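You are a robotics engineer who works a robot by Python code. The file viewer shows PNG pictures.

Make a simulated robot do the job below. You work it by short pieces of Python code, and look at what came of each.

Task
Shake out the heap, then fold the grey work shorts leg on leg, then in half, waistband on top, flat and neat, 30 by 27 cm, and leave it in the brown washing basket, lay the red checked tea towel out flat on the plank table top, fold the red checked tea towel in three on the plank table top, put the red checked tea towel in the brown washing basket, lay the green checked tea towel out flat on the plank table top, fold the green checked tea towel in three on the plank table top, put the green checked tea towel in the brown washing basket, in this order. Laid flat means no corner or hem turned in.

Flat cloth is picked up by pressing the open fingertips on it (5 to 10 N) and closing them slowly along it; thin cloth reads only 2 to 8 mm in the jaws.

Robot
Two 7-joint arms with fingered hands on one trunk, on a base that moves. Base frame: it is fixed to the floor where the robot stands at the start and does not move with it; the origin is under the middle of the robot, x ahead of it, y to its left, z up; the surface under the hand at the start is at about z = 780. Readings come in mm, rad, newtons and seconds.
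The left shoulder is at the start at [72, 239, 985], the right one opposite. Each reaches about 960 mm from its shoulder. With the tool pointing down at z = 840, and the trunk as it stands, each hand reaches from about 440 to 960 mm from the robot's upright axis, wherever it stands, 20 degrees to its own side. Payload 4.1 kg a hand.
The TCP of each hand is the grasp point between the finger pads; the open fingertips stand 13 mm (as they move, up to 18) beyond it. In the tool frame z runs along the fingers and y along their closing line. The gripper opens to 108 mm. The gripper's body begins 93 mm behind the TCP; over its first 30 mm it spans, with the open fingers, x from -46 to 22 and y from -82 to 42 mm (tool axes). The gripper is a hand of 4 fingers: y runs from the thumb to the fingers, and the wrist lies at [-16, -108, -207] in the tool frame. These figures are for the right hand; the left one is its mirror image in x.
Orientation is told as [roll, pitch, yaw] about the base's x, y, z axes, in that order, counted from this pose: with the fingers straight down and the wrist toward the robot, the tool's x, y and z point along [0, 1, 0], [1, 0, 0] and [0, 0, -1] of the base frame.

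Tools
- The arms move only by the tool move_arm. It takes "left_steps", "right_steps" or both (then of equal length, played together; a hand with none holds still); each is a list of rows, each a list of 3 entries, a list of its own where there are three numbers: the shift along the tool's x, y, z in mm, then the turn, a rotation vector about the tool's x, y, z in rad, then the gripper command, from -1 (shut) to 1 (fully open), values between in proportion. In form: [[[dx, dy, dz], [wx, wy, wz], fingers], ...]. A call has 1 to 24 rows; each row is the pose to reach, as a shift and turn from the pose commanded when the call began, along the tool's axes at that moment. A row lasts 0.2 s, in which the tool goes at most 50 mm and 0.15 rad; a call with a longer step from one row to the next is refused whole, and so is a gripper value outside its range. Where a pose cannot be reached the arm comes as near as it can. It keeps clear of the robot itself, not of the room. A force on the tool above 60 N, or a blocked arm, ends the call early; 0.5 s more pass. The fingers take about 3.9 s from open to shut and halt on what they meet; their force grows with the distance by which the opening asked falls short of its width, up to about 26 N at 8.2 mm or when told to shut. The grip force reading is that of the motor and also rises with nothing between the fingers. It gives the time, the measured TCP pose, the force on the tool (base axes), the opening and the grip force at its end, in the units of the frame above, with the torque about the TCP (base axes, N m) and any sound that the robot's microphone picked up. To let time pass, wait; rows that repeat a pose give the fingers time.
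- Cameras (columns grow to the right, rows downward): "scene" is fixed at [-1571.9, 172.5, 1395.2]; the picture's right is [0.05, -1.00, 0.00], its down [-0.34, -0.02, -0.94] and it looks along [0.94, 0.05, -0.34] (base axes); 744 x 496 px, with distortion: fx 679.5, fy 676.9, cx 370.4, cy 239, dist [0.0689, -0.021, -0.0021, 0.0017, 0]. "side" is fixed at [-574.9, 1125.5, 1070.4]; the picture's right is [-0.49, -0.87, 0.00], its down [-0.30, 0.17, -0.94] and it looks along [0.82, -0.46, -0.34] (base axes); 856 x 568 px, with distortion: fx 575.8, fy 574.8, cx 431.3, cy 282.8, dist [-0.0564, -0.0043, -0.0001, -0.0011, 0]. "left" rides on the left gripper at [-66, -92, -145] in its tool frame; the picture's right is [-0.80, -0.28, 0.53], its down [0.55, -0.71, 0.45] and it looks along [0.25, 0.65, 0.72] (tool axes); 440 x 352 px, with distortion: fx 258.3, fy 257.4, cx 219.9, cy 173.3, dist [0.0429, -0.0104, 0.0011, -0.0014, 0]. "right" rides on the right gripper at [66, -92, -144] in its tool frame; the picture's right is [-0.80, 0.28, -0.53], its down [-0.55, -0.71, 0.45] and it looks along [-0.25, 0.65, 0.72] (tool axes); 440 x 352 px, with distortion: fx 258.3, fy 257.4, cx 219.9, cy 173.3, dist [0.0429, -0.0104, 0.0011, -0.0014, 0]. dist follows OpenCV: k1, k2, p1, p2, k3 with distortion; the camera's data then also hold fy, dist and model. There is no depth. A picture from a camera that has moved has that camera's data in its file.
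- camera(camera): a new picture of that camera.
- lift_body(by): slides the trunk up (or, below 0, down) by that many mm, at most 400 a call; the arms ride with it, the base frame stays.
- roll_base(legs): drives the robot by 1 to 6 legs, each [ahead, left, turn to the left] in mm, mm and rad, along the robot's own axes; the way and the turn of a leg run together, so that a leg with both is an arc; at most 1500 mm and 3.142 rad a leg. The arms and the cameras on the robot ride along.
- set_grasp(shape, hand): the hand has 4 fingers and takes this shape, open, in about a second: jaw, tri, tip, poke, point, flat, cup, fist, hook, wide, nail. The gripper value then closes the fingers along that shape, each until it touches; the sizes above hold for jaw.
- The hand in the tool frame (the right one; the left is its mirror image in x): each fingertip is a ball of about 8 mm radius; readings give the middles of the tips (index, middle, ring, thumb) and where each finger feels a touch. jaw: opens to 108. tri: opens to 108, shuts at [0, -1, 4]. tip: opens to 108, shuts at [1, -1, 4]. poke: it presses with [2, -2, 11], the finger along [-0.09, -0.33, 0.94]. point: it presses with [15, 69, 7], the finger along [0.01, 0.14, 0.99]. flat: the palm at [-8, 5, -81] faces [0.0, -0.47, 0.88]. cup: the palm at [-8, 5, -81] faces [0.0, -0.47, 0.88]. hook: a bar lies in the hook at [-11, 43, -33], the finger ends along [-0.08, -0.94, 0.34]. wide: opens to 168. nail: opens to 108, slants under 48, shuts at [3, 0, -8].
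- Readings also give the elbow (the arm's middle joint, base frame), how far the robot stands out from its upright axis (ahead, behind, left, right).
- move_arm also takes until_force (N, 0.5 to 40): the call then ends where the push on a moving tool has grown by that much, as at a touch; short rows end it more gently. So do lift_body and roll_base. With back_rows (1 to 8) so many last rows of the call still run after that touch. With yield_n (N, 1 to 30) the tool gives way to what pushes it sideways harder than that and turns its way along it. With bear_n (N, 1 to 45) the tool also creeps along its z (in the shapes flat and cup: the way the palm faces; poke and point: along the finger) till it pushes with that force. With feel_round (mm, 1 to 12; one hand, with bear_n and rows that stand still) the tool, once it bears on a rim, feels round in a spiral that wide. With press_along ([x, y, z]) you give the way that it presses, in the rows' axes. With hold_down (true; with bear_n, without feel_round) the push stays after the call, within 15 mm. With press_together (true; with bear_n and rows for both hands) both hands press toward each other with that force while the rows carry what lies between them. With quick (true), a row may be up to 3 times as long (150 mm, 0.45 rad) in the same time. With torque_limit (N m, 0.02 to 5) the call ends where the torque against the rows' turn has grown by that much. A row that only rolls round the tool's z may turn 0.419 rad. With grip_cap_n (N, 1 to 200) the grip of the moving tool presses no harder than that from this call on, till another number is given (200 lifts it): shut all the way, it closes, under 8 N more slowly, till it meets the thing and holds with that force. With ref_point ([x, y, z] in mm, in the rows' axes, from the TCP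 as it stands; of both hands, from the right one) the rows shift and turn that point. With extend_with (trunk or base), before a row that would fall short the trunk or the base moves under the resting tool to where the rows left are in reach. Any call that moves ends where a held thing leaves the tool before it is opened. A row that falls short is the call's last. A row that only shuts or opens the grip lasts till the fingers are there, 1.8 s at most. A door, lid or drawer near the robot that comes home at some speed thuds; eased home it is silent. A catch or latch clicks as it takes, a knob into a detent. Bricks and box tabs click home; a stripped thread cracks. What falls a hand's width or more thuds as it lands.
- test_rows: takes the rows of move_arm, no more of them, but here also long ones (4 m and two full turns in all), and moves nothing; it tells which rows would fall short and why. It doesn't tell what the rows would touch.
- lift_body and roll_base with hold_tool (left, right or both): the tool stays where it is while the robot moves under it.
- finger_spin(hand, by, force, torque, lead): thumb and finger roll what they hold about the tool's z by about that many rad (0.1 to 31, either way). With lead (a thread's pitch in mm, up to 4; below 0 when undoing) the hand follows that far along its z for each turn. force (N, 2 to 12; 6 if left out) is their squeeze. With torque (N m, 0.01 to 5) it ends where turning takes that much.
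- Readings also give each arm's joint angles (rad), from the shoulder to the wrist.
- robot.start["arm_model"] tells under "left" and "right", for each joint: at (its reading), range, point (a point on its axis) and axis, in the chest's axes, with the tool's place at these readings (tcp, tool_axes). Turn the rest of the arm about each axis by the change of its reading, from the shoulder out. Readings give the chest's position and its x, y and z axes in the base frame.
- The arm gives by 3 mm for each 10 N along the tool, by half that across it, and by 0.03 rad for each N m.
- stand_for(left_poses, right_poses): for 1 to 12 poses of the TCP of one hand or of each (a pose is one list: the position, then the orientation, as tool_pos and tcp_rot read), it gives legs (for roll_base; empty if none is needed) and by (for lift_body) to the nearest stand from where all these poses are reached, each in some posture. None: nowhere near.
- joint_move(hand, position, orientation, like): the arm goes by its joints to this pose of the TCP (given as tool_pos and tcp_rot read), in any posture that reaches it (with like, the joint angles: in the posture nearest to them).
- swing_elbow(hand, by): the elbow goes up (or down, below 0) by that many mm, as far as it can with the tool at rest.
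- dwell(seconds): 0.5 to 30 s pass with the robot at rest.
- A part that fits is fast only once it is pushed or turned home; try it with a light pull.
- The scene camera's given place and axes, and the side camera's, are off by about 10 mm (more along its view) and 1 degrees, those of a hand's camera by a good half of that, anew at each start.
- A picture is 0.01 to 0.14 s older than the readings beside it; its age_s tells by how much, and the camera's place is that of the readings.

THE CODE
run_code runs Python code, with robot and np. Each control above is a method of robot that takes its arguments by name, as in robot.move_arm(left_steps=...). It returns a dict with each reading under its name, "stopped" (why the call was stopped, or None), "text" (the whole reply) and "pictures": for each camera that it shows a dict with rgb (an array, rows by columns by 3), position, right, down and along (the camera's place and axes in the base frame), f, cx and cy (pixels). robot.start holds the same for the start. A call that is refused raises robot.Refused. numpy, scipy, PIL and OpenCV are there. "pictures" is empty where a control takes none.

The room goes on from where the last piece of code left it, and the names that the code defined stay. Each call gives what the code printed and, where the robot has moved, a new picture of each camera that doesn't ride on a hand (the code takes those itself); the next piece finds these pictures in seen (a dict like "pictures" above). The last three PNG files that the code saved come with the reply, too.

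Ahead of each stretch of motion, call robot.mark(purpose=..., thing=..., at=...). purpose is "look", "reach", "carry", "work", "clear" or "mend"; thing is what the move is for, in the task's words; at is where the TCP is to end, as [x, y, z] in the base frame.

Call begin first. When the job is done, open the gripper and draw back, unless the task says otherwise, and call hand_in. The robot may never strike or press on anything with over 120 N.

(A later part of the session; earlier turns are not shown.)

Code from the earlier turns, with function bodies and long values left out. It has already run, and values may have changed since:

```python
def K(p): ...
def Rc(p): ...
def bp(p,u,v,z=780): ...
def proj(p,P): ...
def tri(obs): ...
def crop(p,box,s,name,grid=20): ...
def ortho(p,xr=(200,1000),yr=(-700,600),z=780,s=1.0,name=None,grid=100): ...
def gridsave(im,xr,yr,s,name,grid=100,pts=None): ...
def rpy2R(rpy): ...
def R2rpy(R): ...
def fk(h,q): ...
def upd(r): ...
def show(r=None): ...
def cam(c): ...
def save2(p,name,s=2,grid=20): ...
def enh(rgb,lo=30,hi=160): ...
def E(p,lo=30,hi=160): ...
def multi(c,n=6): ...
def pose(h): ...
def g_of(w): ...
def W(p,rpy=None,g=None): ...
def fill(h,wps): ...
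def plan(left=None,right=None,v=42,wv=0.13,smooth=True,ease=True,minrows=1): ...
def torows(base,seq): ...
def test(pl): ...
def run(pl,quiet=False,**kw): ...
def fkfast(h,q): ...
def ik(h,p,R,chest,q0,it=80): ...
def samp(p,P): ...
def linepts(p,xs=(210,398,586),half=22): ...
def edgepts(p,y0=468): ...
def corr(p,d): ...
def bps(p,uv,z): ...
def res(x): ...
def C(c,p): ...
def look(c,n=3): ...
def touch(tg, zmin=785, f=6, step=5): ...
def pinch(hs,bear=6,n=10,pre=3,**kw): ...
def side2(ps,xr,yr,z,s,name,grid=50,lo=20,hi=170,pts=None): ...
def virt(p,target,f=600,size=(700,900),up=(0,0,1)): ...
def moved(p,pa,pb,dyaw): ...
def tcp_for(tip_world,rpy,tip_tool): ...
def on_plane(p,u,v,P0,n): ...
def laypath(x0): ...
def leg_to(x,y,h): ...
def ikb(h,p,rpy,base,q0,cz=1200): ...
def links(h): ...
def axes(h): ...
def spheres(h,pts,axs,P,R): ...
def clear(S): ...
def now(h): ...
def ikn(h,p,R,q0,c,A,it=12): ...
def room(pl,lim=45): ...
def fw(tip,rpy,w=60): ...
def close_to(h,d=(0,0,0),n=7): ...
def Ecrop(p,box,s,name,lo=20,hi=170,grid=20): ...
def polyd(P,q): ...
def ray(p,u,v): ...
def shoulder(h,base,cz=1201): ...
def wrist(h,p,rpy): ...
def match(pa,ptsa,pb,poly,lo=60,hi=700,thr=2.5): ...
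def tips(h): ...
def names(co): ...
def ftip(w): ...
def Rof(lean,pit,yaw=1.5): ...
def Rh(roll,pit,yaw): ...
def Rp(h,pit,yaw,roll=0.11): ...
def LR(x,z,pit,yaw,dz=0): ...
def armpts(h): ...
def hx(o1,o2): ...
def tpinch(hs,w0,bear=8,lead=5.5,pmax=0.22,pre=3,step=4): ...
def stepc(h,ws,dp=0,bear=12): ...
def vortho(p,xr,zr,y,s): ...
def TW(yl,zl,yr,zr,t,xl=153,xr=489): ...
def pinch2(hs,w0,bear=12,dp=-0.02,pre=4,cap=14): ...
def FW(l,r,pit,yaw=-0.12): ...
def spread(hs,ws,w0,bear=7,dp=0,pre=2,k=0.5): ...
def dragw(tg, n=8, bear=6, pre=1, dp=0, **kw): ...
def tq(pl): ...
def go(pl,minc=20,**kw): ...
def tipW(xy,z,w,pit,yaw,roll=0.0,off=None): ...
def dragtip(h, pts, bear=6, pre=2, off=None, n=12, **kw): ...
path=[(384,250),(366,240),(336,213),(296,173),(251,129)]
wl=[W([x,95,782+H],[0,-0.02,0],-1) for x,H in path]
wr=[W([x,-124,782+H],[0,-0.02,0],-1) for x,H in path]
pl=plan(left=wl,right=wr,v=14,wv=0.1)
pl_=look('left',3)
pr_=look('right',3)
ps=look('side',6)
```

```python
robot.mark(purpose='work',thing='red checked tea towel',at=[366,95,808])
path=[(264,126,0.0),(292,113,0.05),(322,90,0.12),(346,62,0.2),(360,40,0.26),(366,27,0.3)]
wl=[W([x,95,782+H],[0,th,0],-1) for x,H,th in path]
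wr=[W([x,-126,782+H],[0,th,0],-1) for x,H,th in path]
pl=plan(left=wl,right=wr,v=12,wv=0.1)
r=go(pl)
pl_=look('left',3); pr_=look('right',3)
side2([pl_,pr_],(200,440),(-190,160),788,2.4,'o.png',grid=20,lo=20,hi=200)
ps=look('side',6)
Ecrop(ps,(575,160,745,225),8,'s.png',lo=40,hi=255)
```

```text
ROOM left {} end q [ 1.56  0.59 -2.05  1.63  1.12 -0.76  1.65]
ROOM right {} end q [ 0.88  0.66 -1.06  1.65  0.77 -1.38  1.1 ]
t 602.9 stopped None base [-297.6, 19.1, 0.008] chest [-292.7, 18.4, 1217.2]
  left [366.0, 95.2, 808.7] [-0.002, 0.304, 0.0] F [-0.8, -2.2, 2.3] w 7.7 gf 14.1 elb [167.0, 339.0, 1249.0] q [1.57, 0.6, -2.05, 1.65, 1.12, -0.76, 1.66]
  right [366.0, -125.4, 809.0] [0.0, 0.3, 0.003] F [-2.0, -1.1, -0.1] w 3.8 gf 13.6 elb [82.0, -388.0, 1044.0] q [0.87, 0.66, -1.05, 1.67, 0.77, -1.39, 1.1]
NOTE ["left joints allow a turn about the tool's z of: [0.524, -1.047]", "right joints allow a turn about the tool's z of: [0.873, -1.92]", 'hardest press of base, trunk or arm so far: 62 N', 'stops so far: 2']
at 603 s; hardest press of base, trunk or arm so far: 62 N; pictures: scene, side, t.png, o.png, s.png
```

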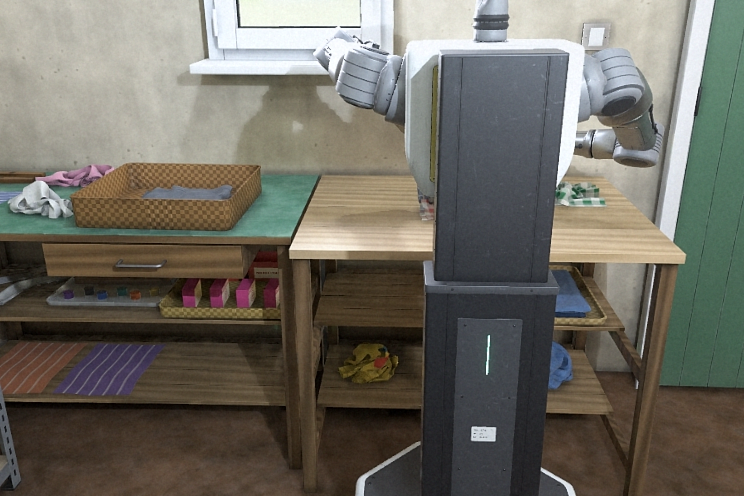

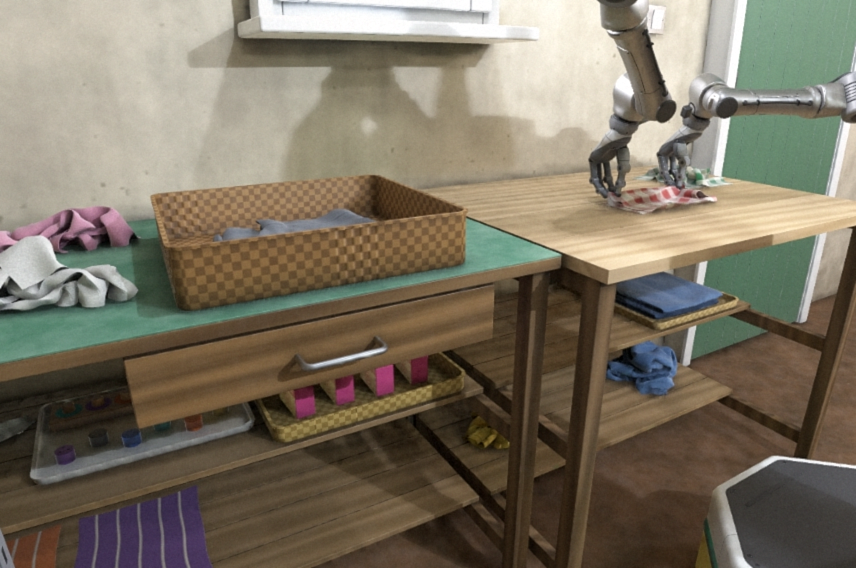

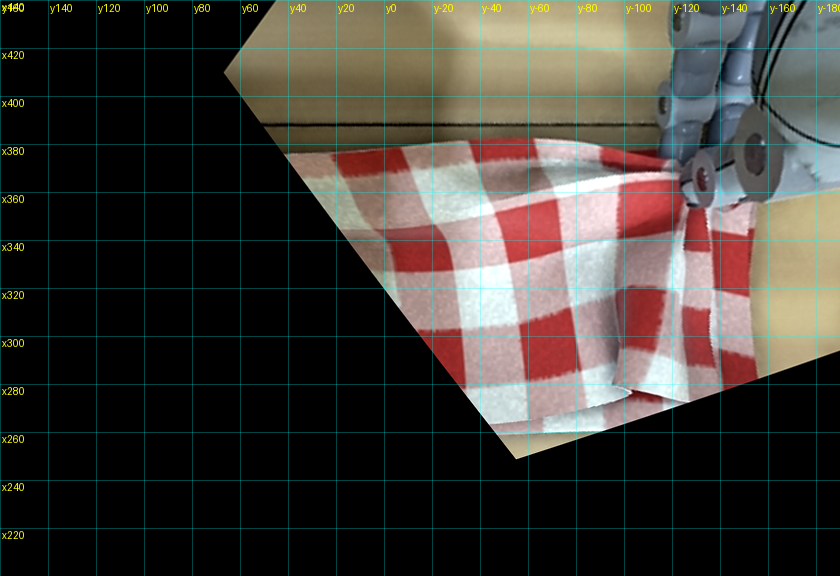

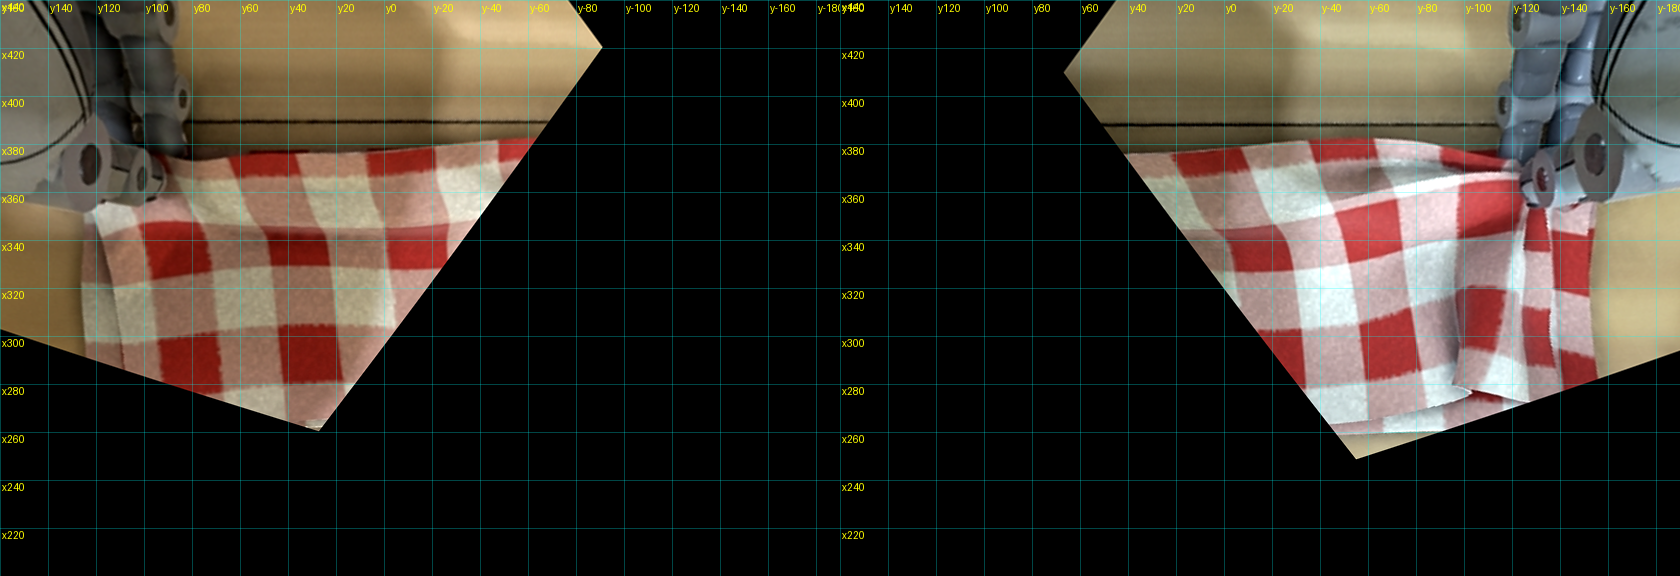

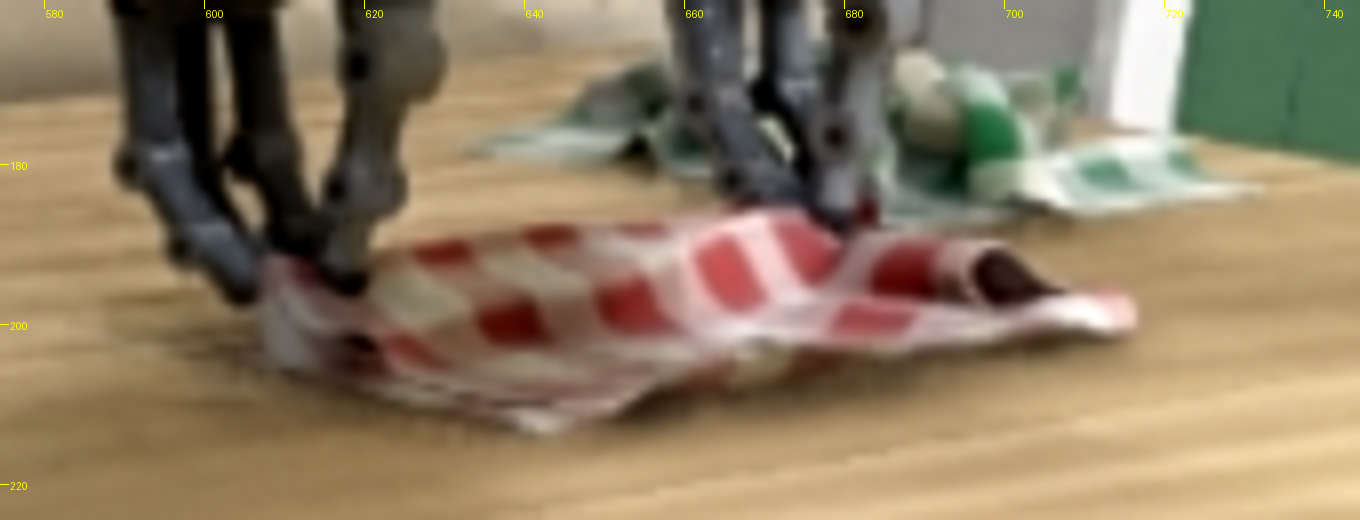

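```python
robot.mark(purpose='clear',thing='red checked tea towel',at=[345,95,880])
def rel(y): return [W([369,y,812],[0,0.27,0],g_of(20)),W([374,y,820],[0,0.22,0],g_of(46))]
pl=plan(left=rel(95),right=rel(-126),v=2.2,wv=0.1,ease=False)
print(len(pl['left']))
r=go(pl,quiet=True)
pl=plan(left=[W([374,95,850],[0,0.14,0],g_of(50)),W([345,92,885],[0,0.0,0],g_of(56))],right=[W([374,-126,850],[0,0.14,0],g_of(50)),W([340,-122,885],[0,0.0,0],g_of(56))],v=18,wv=0.1)
r=go(pl)
pl_=look('left',3); pr_=look('right',3)
side2([pl_,pr_],(200,440),(-190,160),788,2.4,'o.png',grid=20,lo=20,hi=200)
ps=look('side',6)
Ecrop(ps,(575,160,745,225),8,'s.png',lo=40,hi=255)
```

```text
7
ROOM left {} end q [ 1.57  0.62 -2.05  1.68  0.98 -0.78  1.76]
ROOM right {} end q [ 0.87  0.67 -1.06  1.69  0.69 -1.36  1.13]
NOTE ["left joints allow a turn about the tool's z of: [0.698, -1.047]", "right joints allow a turn about the tool's z of: [0.873, -2.094]", 'hardest press of base, trunk or arm so far: 62 N', 'stops so far: 2']
ROOM left {} end q [ 1.6   0.74 -2.03  1.97  0.63 -1.    2.04]
ROOM right {} end q [ 0.82  0.77 -1.06  2.01  0.47 -1.45  1.3 ]
t 606.6 stopped None base [-297.6, 19.1, 0.008] chest [-293.0, 18.3, 1218.7]
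  left [344.9, 92.2, 885.4] [0.0, 0.002, 0.004] F [1.5, -1.5, 1.4] w 55.1 gf 0.0 elb [151.0, 384.0, 1280.0] q [1.61, 0.74, -2.02, 1.98, 0.63, -1.02, 2.04]
  right [340.3, -121.6, 884.6] [0.0, 0.002, -0.002] F [0.1, -1.7, 0.2] w 54.5 gf 0.1 elb [56.0, -428.0, 1048.0] q [0.81, 0.77, -1.04, 2.02, 0.46, -1.46, 1.3]
NOTE ["left joints allow a turn about the tool's z of: [6.283, -1.571]", "right joints allow a turn about the tool's z of: [1.047, -4.189]", 'hardest press of base, trunk or arm so far: 62 N', 'stops so far: 2']
at 607 s; hardest press of base, trunk or arm so far: 62 N; pictures: scene, side, t.png, o.png, s.png
```

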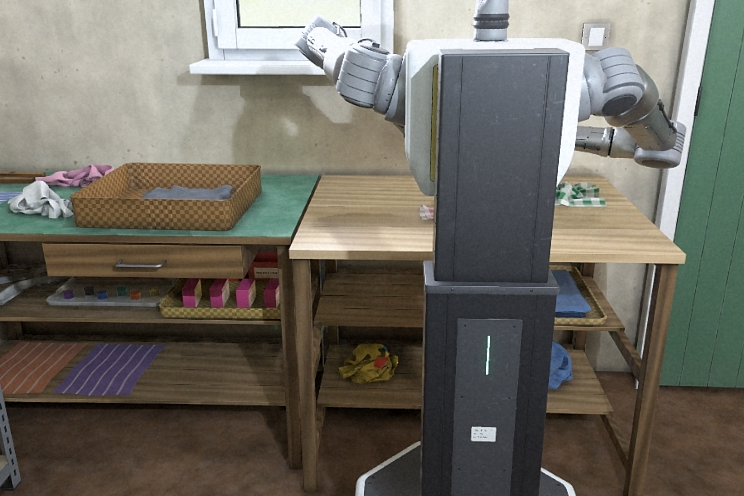

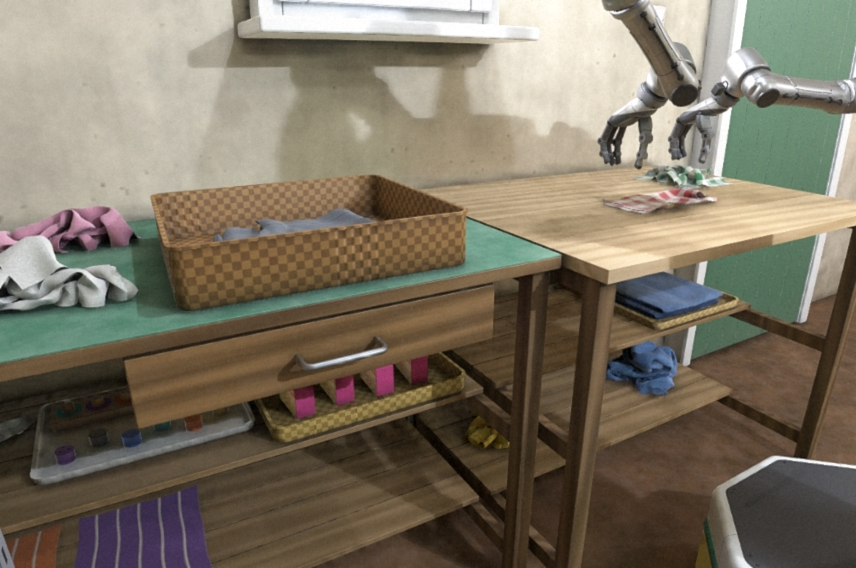

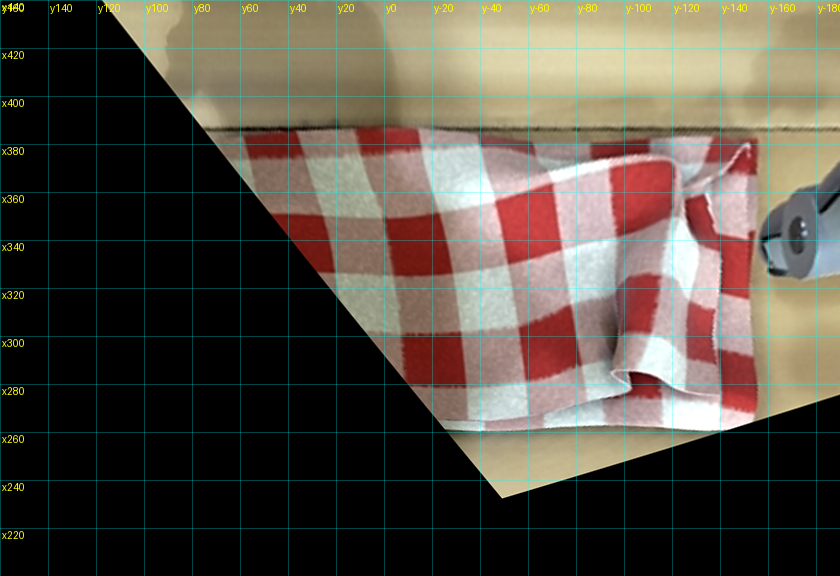

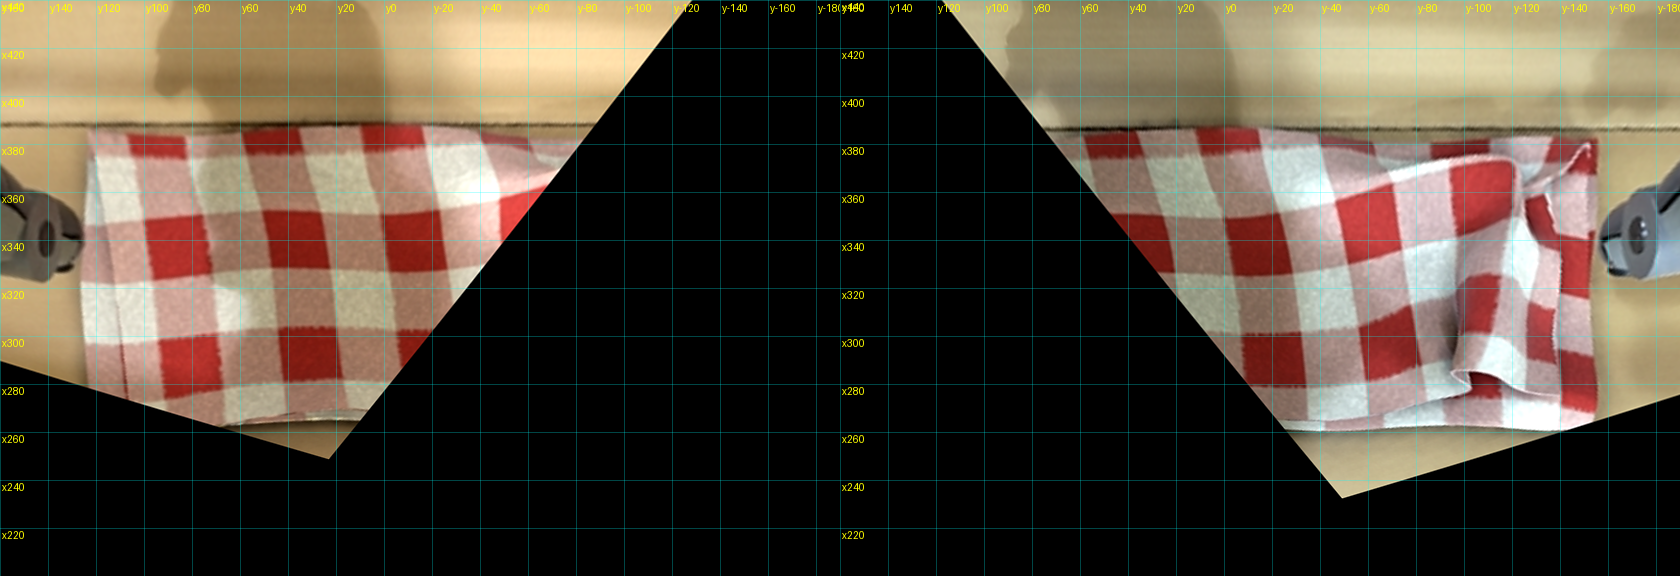

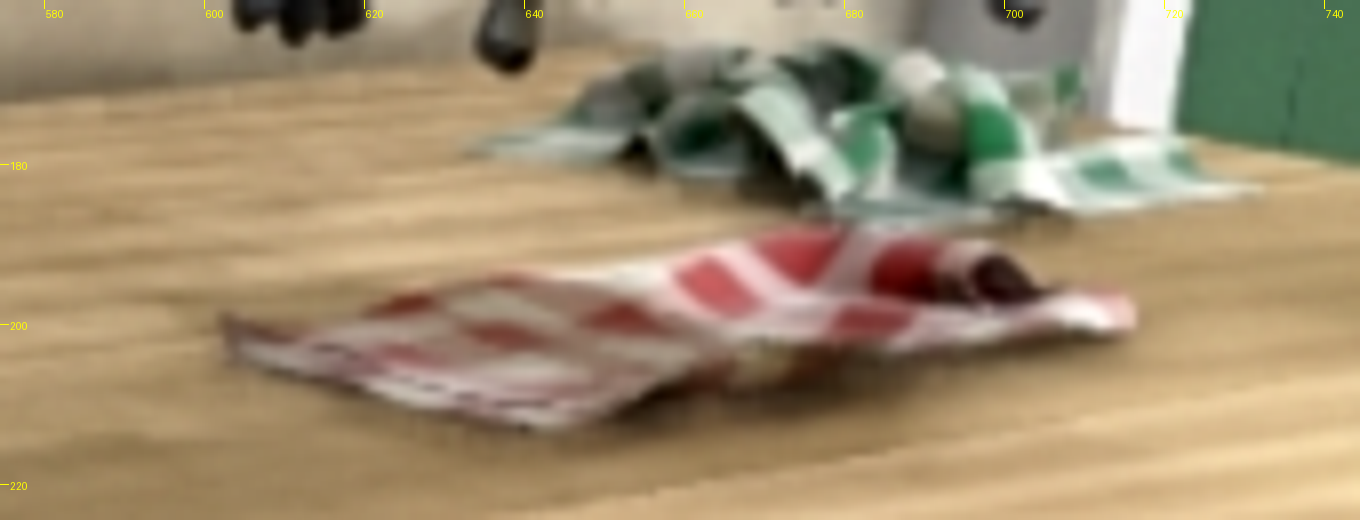

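```python
robot.mark(purpose='work',thing='red checked tea towel',at=[328,-132,812])
TH={'right':(-3,-36.5,3),'left':(3,-36.5,3)}
wl=[tipW((293,97),812,56,-0.36,0.0,off=TH['left'])]
wr=[tipW((296,-132),812,56,-0.36,0.0,off=TH['right'])]
pl=plan(left=wl,right=wr,v=16,wv=0.1)
r=go(pl)
pl_=look('left',3); pr_=look('right',3)
print(tips('left').round(),tips('right').round())
save2(pl_,'l.png',2); save2(pr_,'r.png',2)
```

```text
ROOM left {} end q [ 1.37  0.66 -2.11  1.95  0.04 -1.34  2.33]
ROOM right {} end q [ 0.58  0.75 -1.16  1.96 -0.19 -1.24  1.48]
t 608.0 stopped None base [-297.6, 19.1, 0.008] chest [-293.6, 18.4, 1217.3]
  left [326.3, 94.3, 826.4] [0.0, -0.361, 0.0] F [0.5, -1.5, 1.3] w 55.2 gf 0.0 elb [148.0, 386.0, 1180.0] q [1.37, 0.66, -2.1, 1.96, 0.04, -1.35, 2.32]
  right [328.7, -129.5, 827.4] [0.0, -0.365, 0.003] F [1.7, 0.7, 0.5] w 54.6 gf 0.0 elb [-11.0, -442.0, 984.0] q [0.57, 0.76, -1.16, 1.97, -0.2, -1.24, 1.48]
NOTE ["left joints allow a turn about the tool's z of: [6.283, -1.222]", "right joints allow a turn about the tool's z of: [0.873, -6.283]", 'hardest press of base, trunk or arm so far: 62 N', 'stops so far: 2']
[[360.  85. 835.]
 [360. 104. 835.]
 [361. 122. 839.]
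 [294.  98. 810.]] [[ 363. -121.  837.]
 [ 363. -138.  837.]
 [ 362. -157.  840.]
 [ 296. -133.  811.]]
at 608 s; hardest press of base, trunk or arm so far: 62 N; pictures: scene, side, l.png, r.png
```

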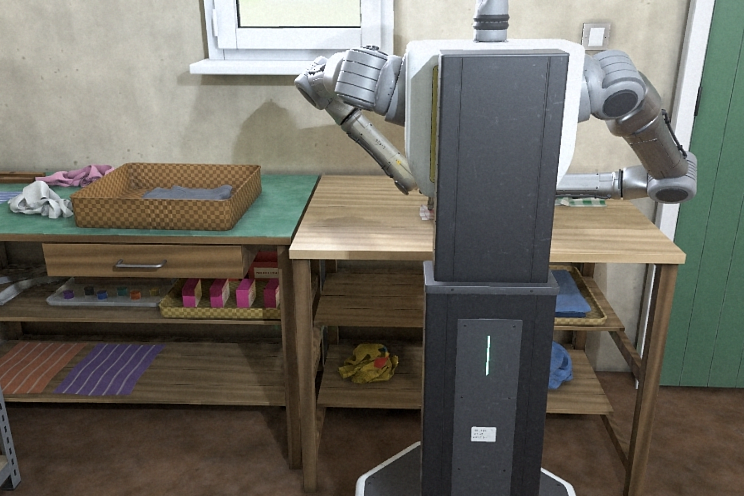

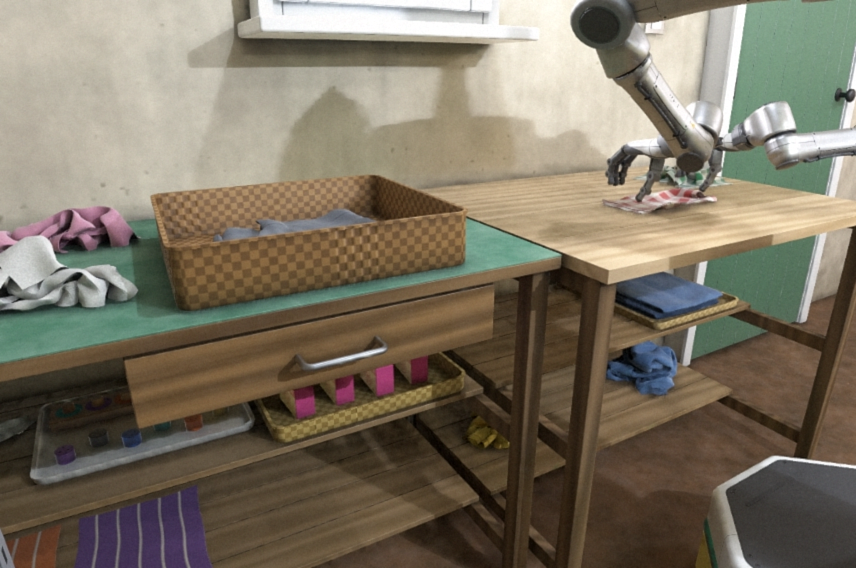

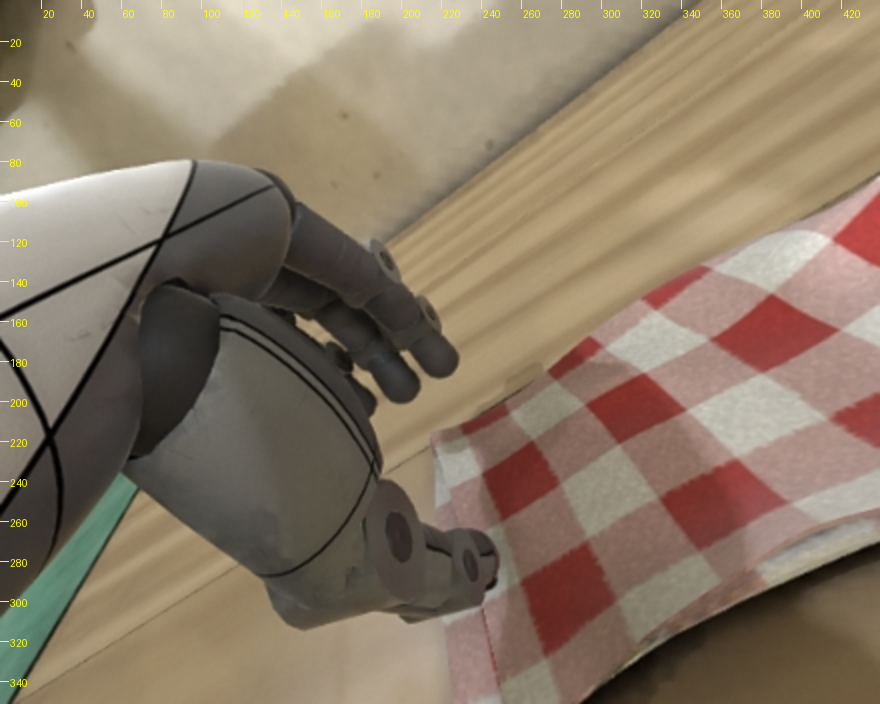

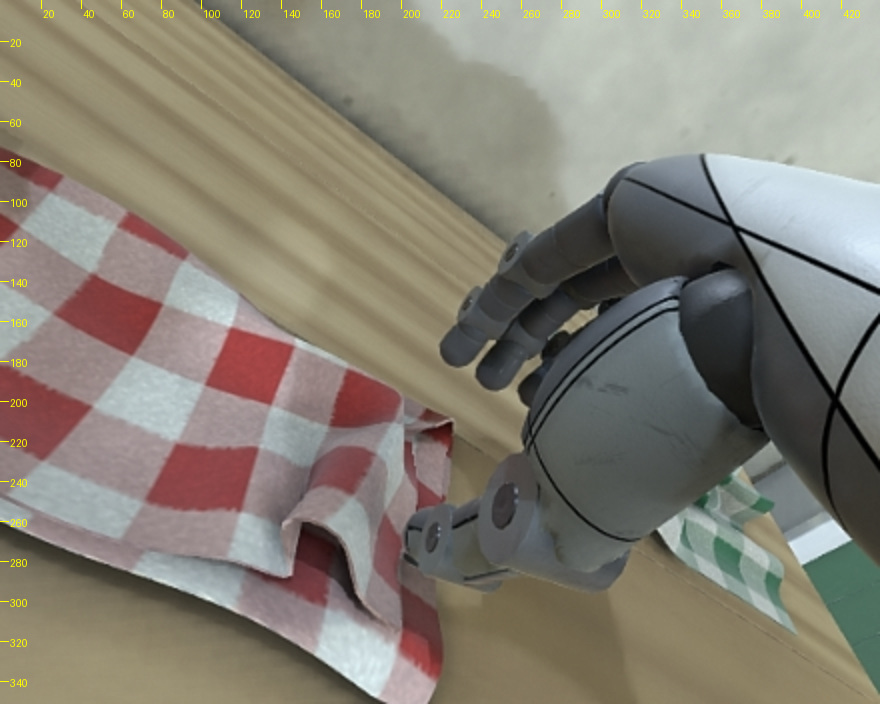

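```python
side2([pr_],(250,400),(-175,-60),787,6,'b.png',grid=10,lo=20,hi=190)
side2([pl_],(250,400),(30,145),787,6,'a.png',grid=10,lo=20,hi=190)
```

```text
at 608 s; hardest press of base, trunk or arm so far: 62 N; pictures: b.png, t.png, a.png
```

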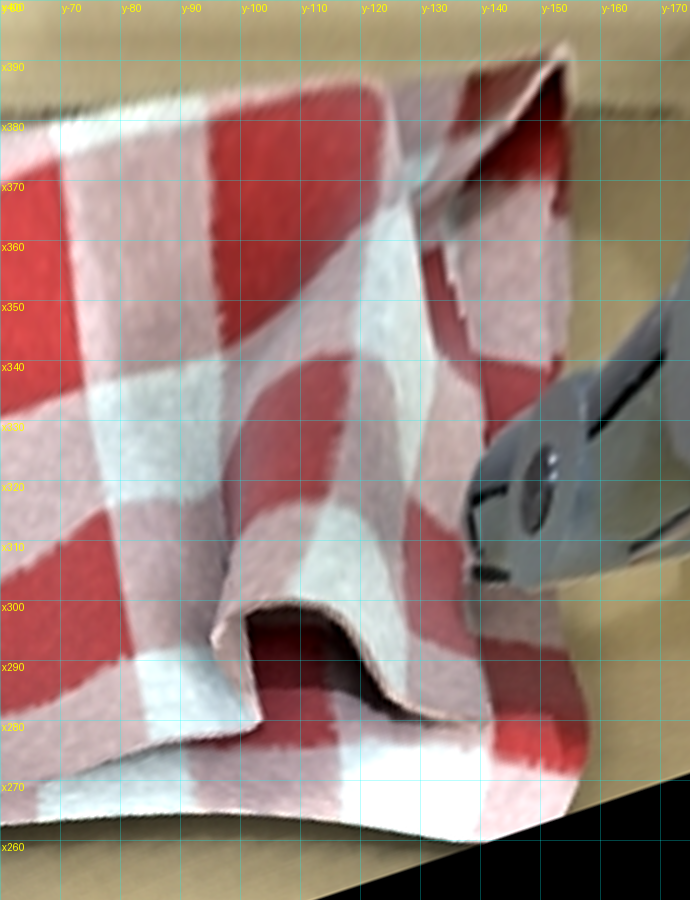

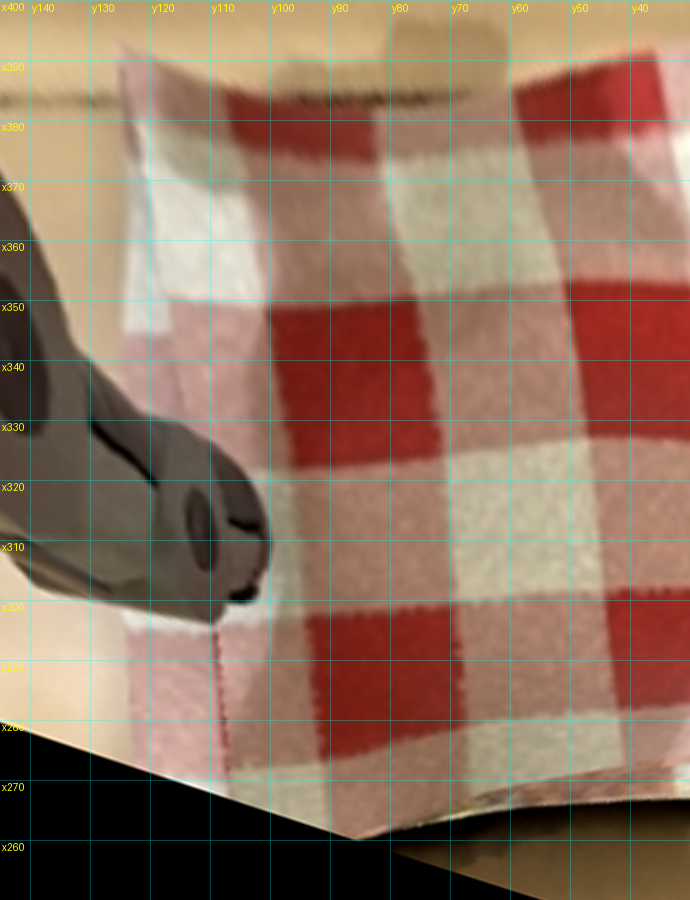

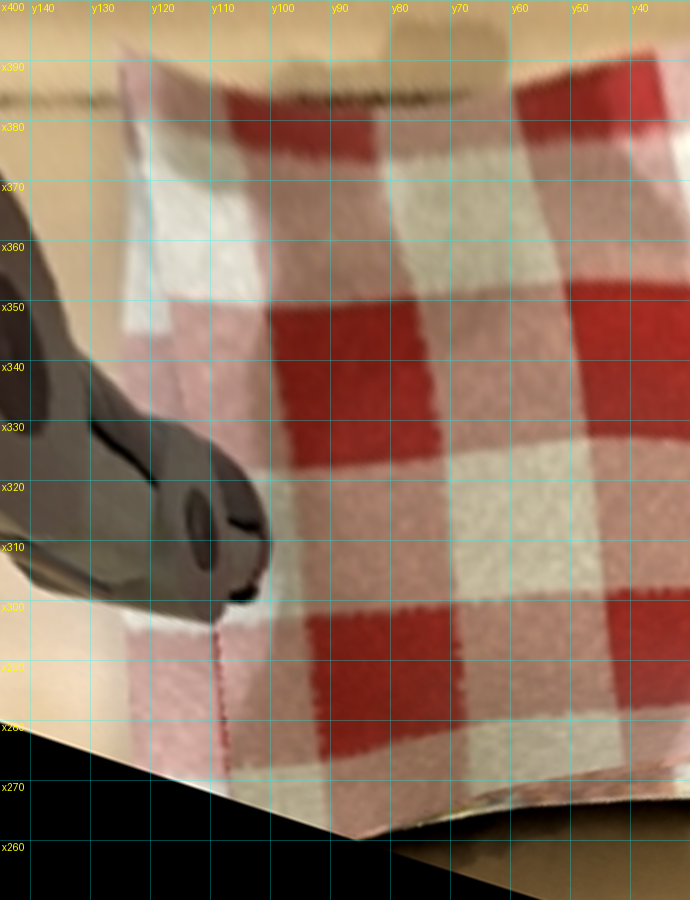

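```python
r=touch({'left':(326,93),'right':(329,-127)},zmin=802,f=5,step=4)
r=dragw({'left':(0,14),'right':(-5,-19)},n=7,bear=5,pre=2)
pl_=look('left',3); pr_=look('right',3)
side2([pl_,pr_],(230,420),(-190,160),787,2.4,'o.png',grid=20,lo=20,hi=200)
ps=look('side',6)
Ecrop(ps,(575,160,745,225),8,'s.png',lo=40,hi=255)
save2(pr_,'r.png',2)
```

```text
t 610.0 stopped stopped in row 7 (left hand): the force on the tool changed by as much as was asked; the commanded pose now lies on the row's line, as far along as the tool got base [-297.6, 19.1, 0.008] chest [-293.9, 18.4, 1217.3]
  left [326.5, 93.4, 807.9] [0.0, -0.356, -0.002] F [2.6, -0.7, 2.7] w 55.5 gf 0.0 elb [148.0, 382.0, 1167.0] q [1.34, 0.64, -2.11, 1.92, 0.02, -1.33, 2.33]
  right [329.7, -127.2, 808.4] [0.0, -0.36, 0.003] F [1.5, -0.4, 0.8] w 55.4 gf 0.1 elb [-15.0, -435.0, 975.0] q [0.56, 0.73, -1.16, 1.92, -0.23, -1.2, 1.49]
NOTE ["left joints allow a turn about the tool's z of: [6.283, -1.396]", "right joints allow a turn about the tool's z of: [0.873, -6.283]", 'hardest press of base, trunk or arm so far: 62 N', 'stops so far: 2', "stopped in row 7 (left hand): the force on the tool changed by as much as was asked; the commanded pose now lies on the row's line, as far along as the tool got"]
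t 612.3 stopped None base [-297.5, 19.1, 0.008] chest [-294.4, 18.6, 1217.4]
  left [326.8, 106.2, 807.6] [-0.002, -0.356, 0.0] F [1.8, -4.1, 5.0] w 55.8 gf 0.1 elb [143.0, 394.0, 1167.0] q [1.33, 0.67, -2.11, 1.92, -0.0, -1.31, 2.33]
  right [326.4, -144.0, 807.4] [0.005, -0.361, 0.0] F [0.9, 3.1, 6.6] w 55.2 gf 0.0 elb [-26.0, -448.0, 978.0] q [0.53, 0.77, -1.14, 1.94, -0.23, -1.17, 1.49]
at 612 s; hardest press of base, trunk or arm so far: 62 N; pictures: scene, side, o.png, s.png, r.png
```

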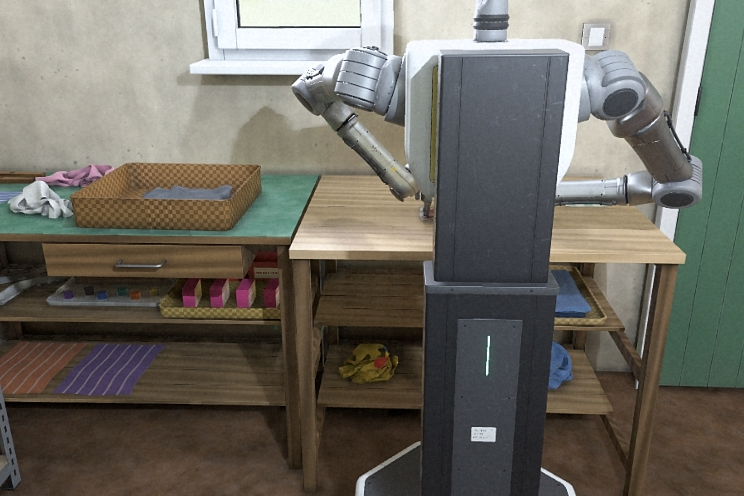

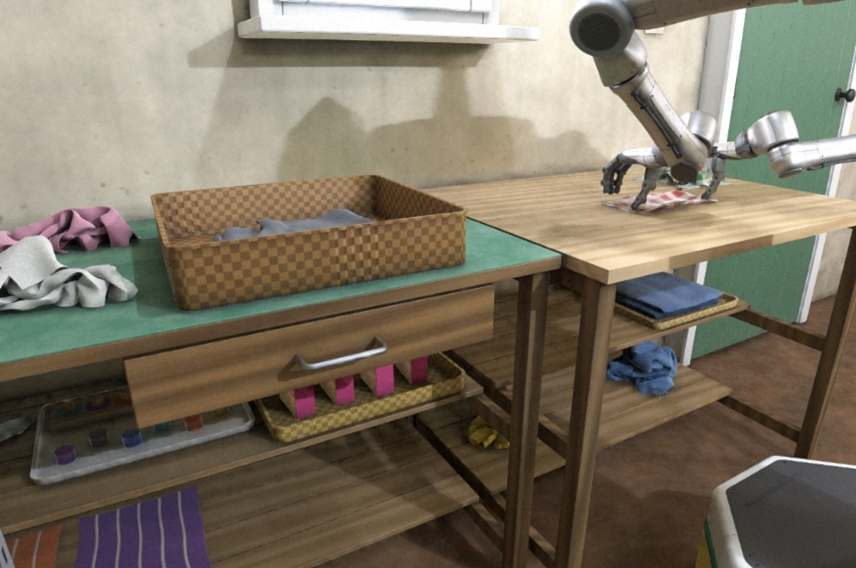

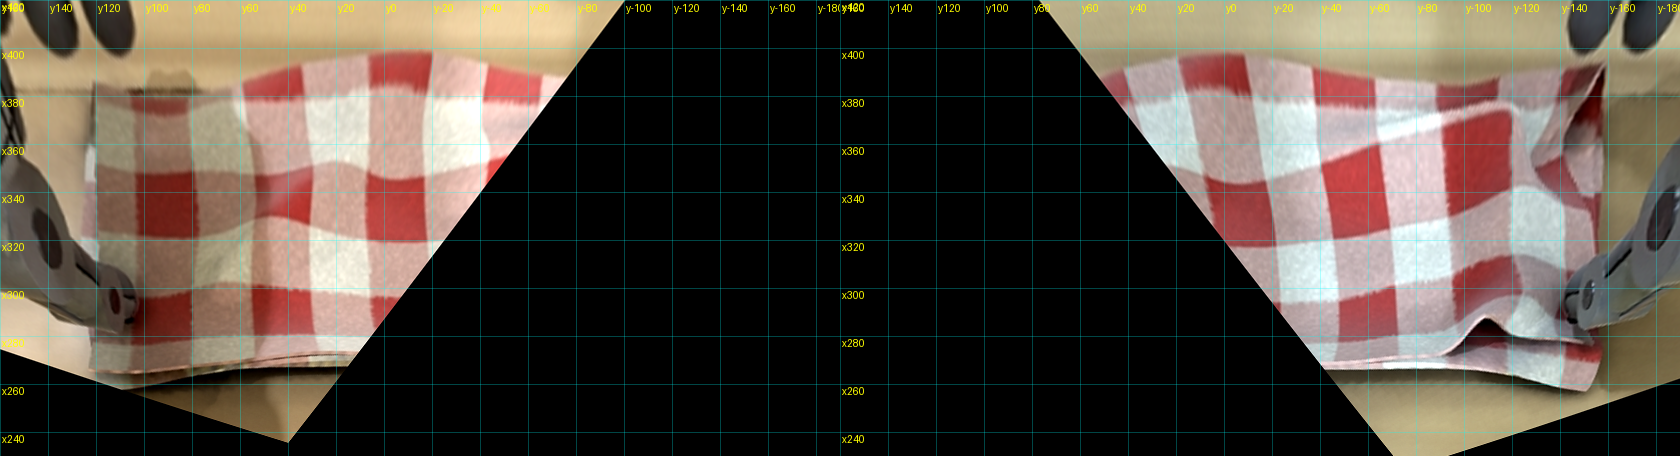

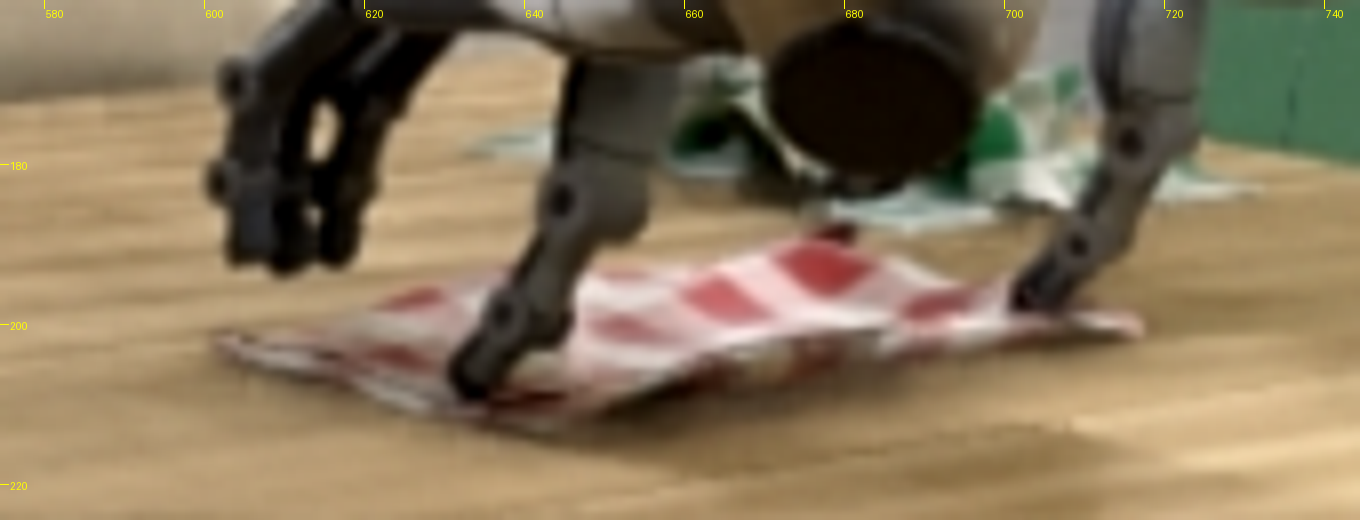

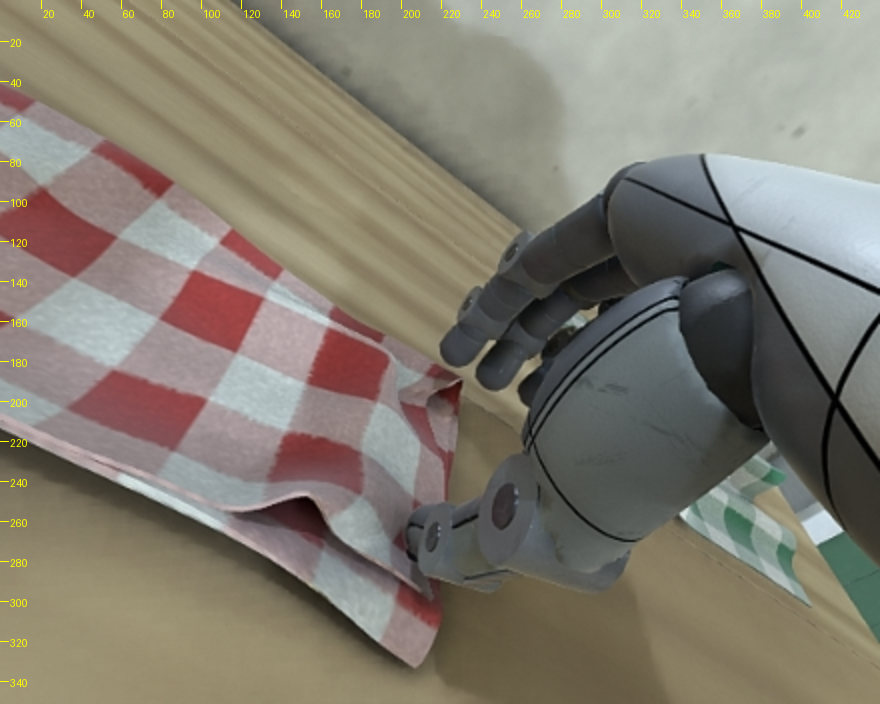

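```python
robot.mark(purpose='clear',thing='red checked tea towel',at=[330,97,880])
wl=[W([327,105,835],[0,-0.3,0],g_of(57)),W([326,97,885],[0,-0.022,0],g_of(60))]
wr=[W([326,-143,835],[0,-0.3,0],g_of(57)),W([326,-126,885],[0,-0.022,0],g_of(60))]
pl=plan(left=wl,right=wr,v=16,wv=0.08)
r=go(pl)
upd(robot.dwell(seconds=2.0))
pl_=look('left',3); pr_=look('right',3)
side2([pl_,pr_],(220,420),(-190,160),788,2.4,'o.png',grid=20,lo=20,hi=200)
ps=look('side',6)
Ecrop(ps,(575,160,745,225),8,'s.png',lo=40,hi=255)
```

```text
ROOM left {} end q [ 1.58  0.76 -2.02  2.03  0.57 -1.06  2.08]
ROOM right {} end q [ 0.78  0.78 -1.05  2.06  0.42 -1.46  1.31]
t 614.9 stopped None base [-297.6, 19.1, 0.008] chest [-293.2, 18.4, 1217.6]
  left [326.3, 98.1, 882.2] [0.0, -0.03, -0.002] F [1.8, -0.5, 0.5] w 58.9 gf 0.1 elb [147.0, 396.0, 1272.0] q [1.58, 0.76, -2.03, 2.05, 0.55, -1.08, 2.1]
  right [325.0, -127.3, 882.1] [-0.009, -0.024, 0.004] F [-0.9, 0.3, 0.1] w 59.4 gf 0.0 elb [45.0, -437.0, 1042.0] q [0.78, 0.79, -1.05, 2.07, 0.4, -1.47, 1.31]
NOTE ["left joints allow a turn about the tool's z of: [6.283, -1.571]", "right joints allow a turn about the tool's z of: [1.571, -4.189]", 'hardest press of base, trunk or arm so far: 62 N', 'stops so far: 2']
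at 617 s; hardest press of base, trunk or arm so far: 62 N; pictures: scene, side, t.png, o.png, s.png
```

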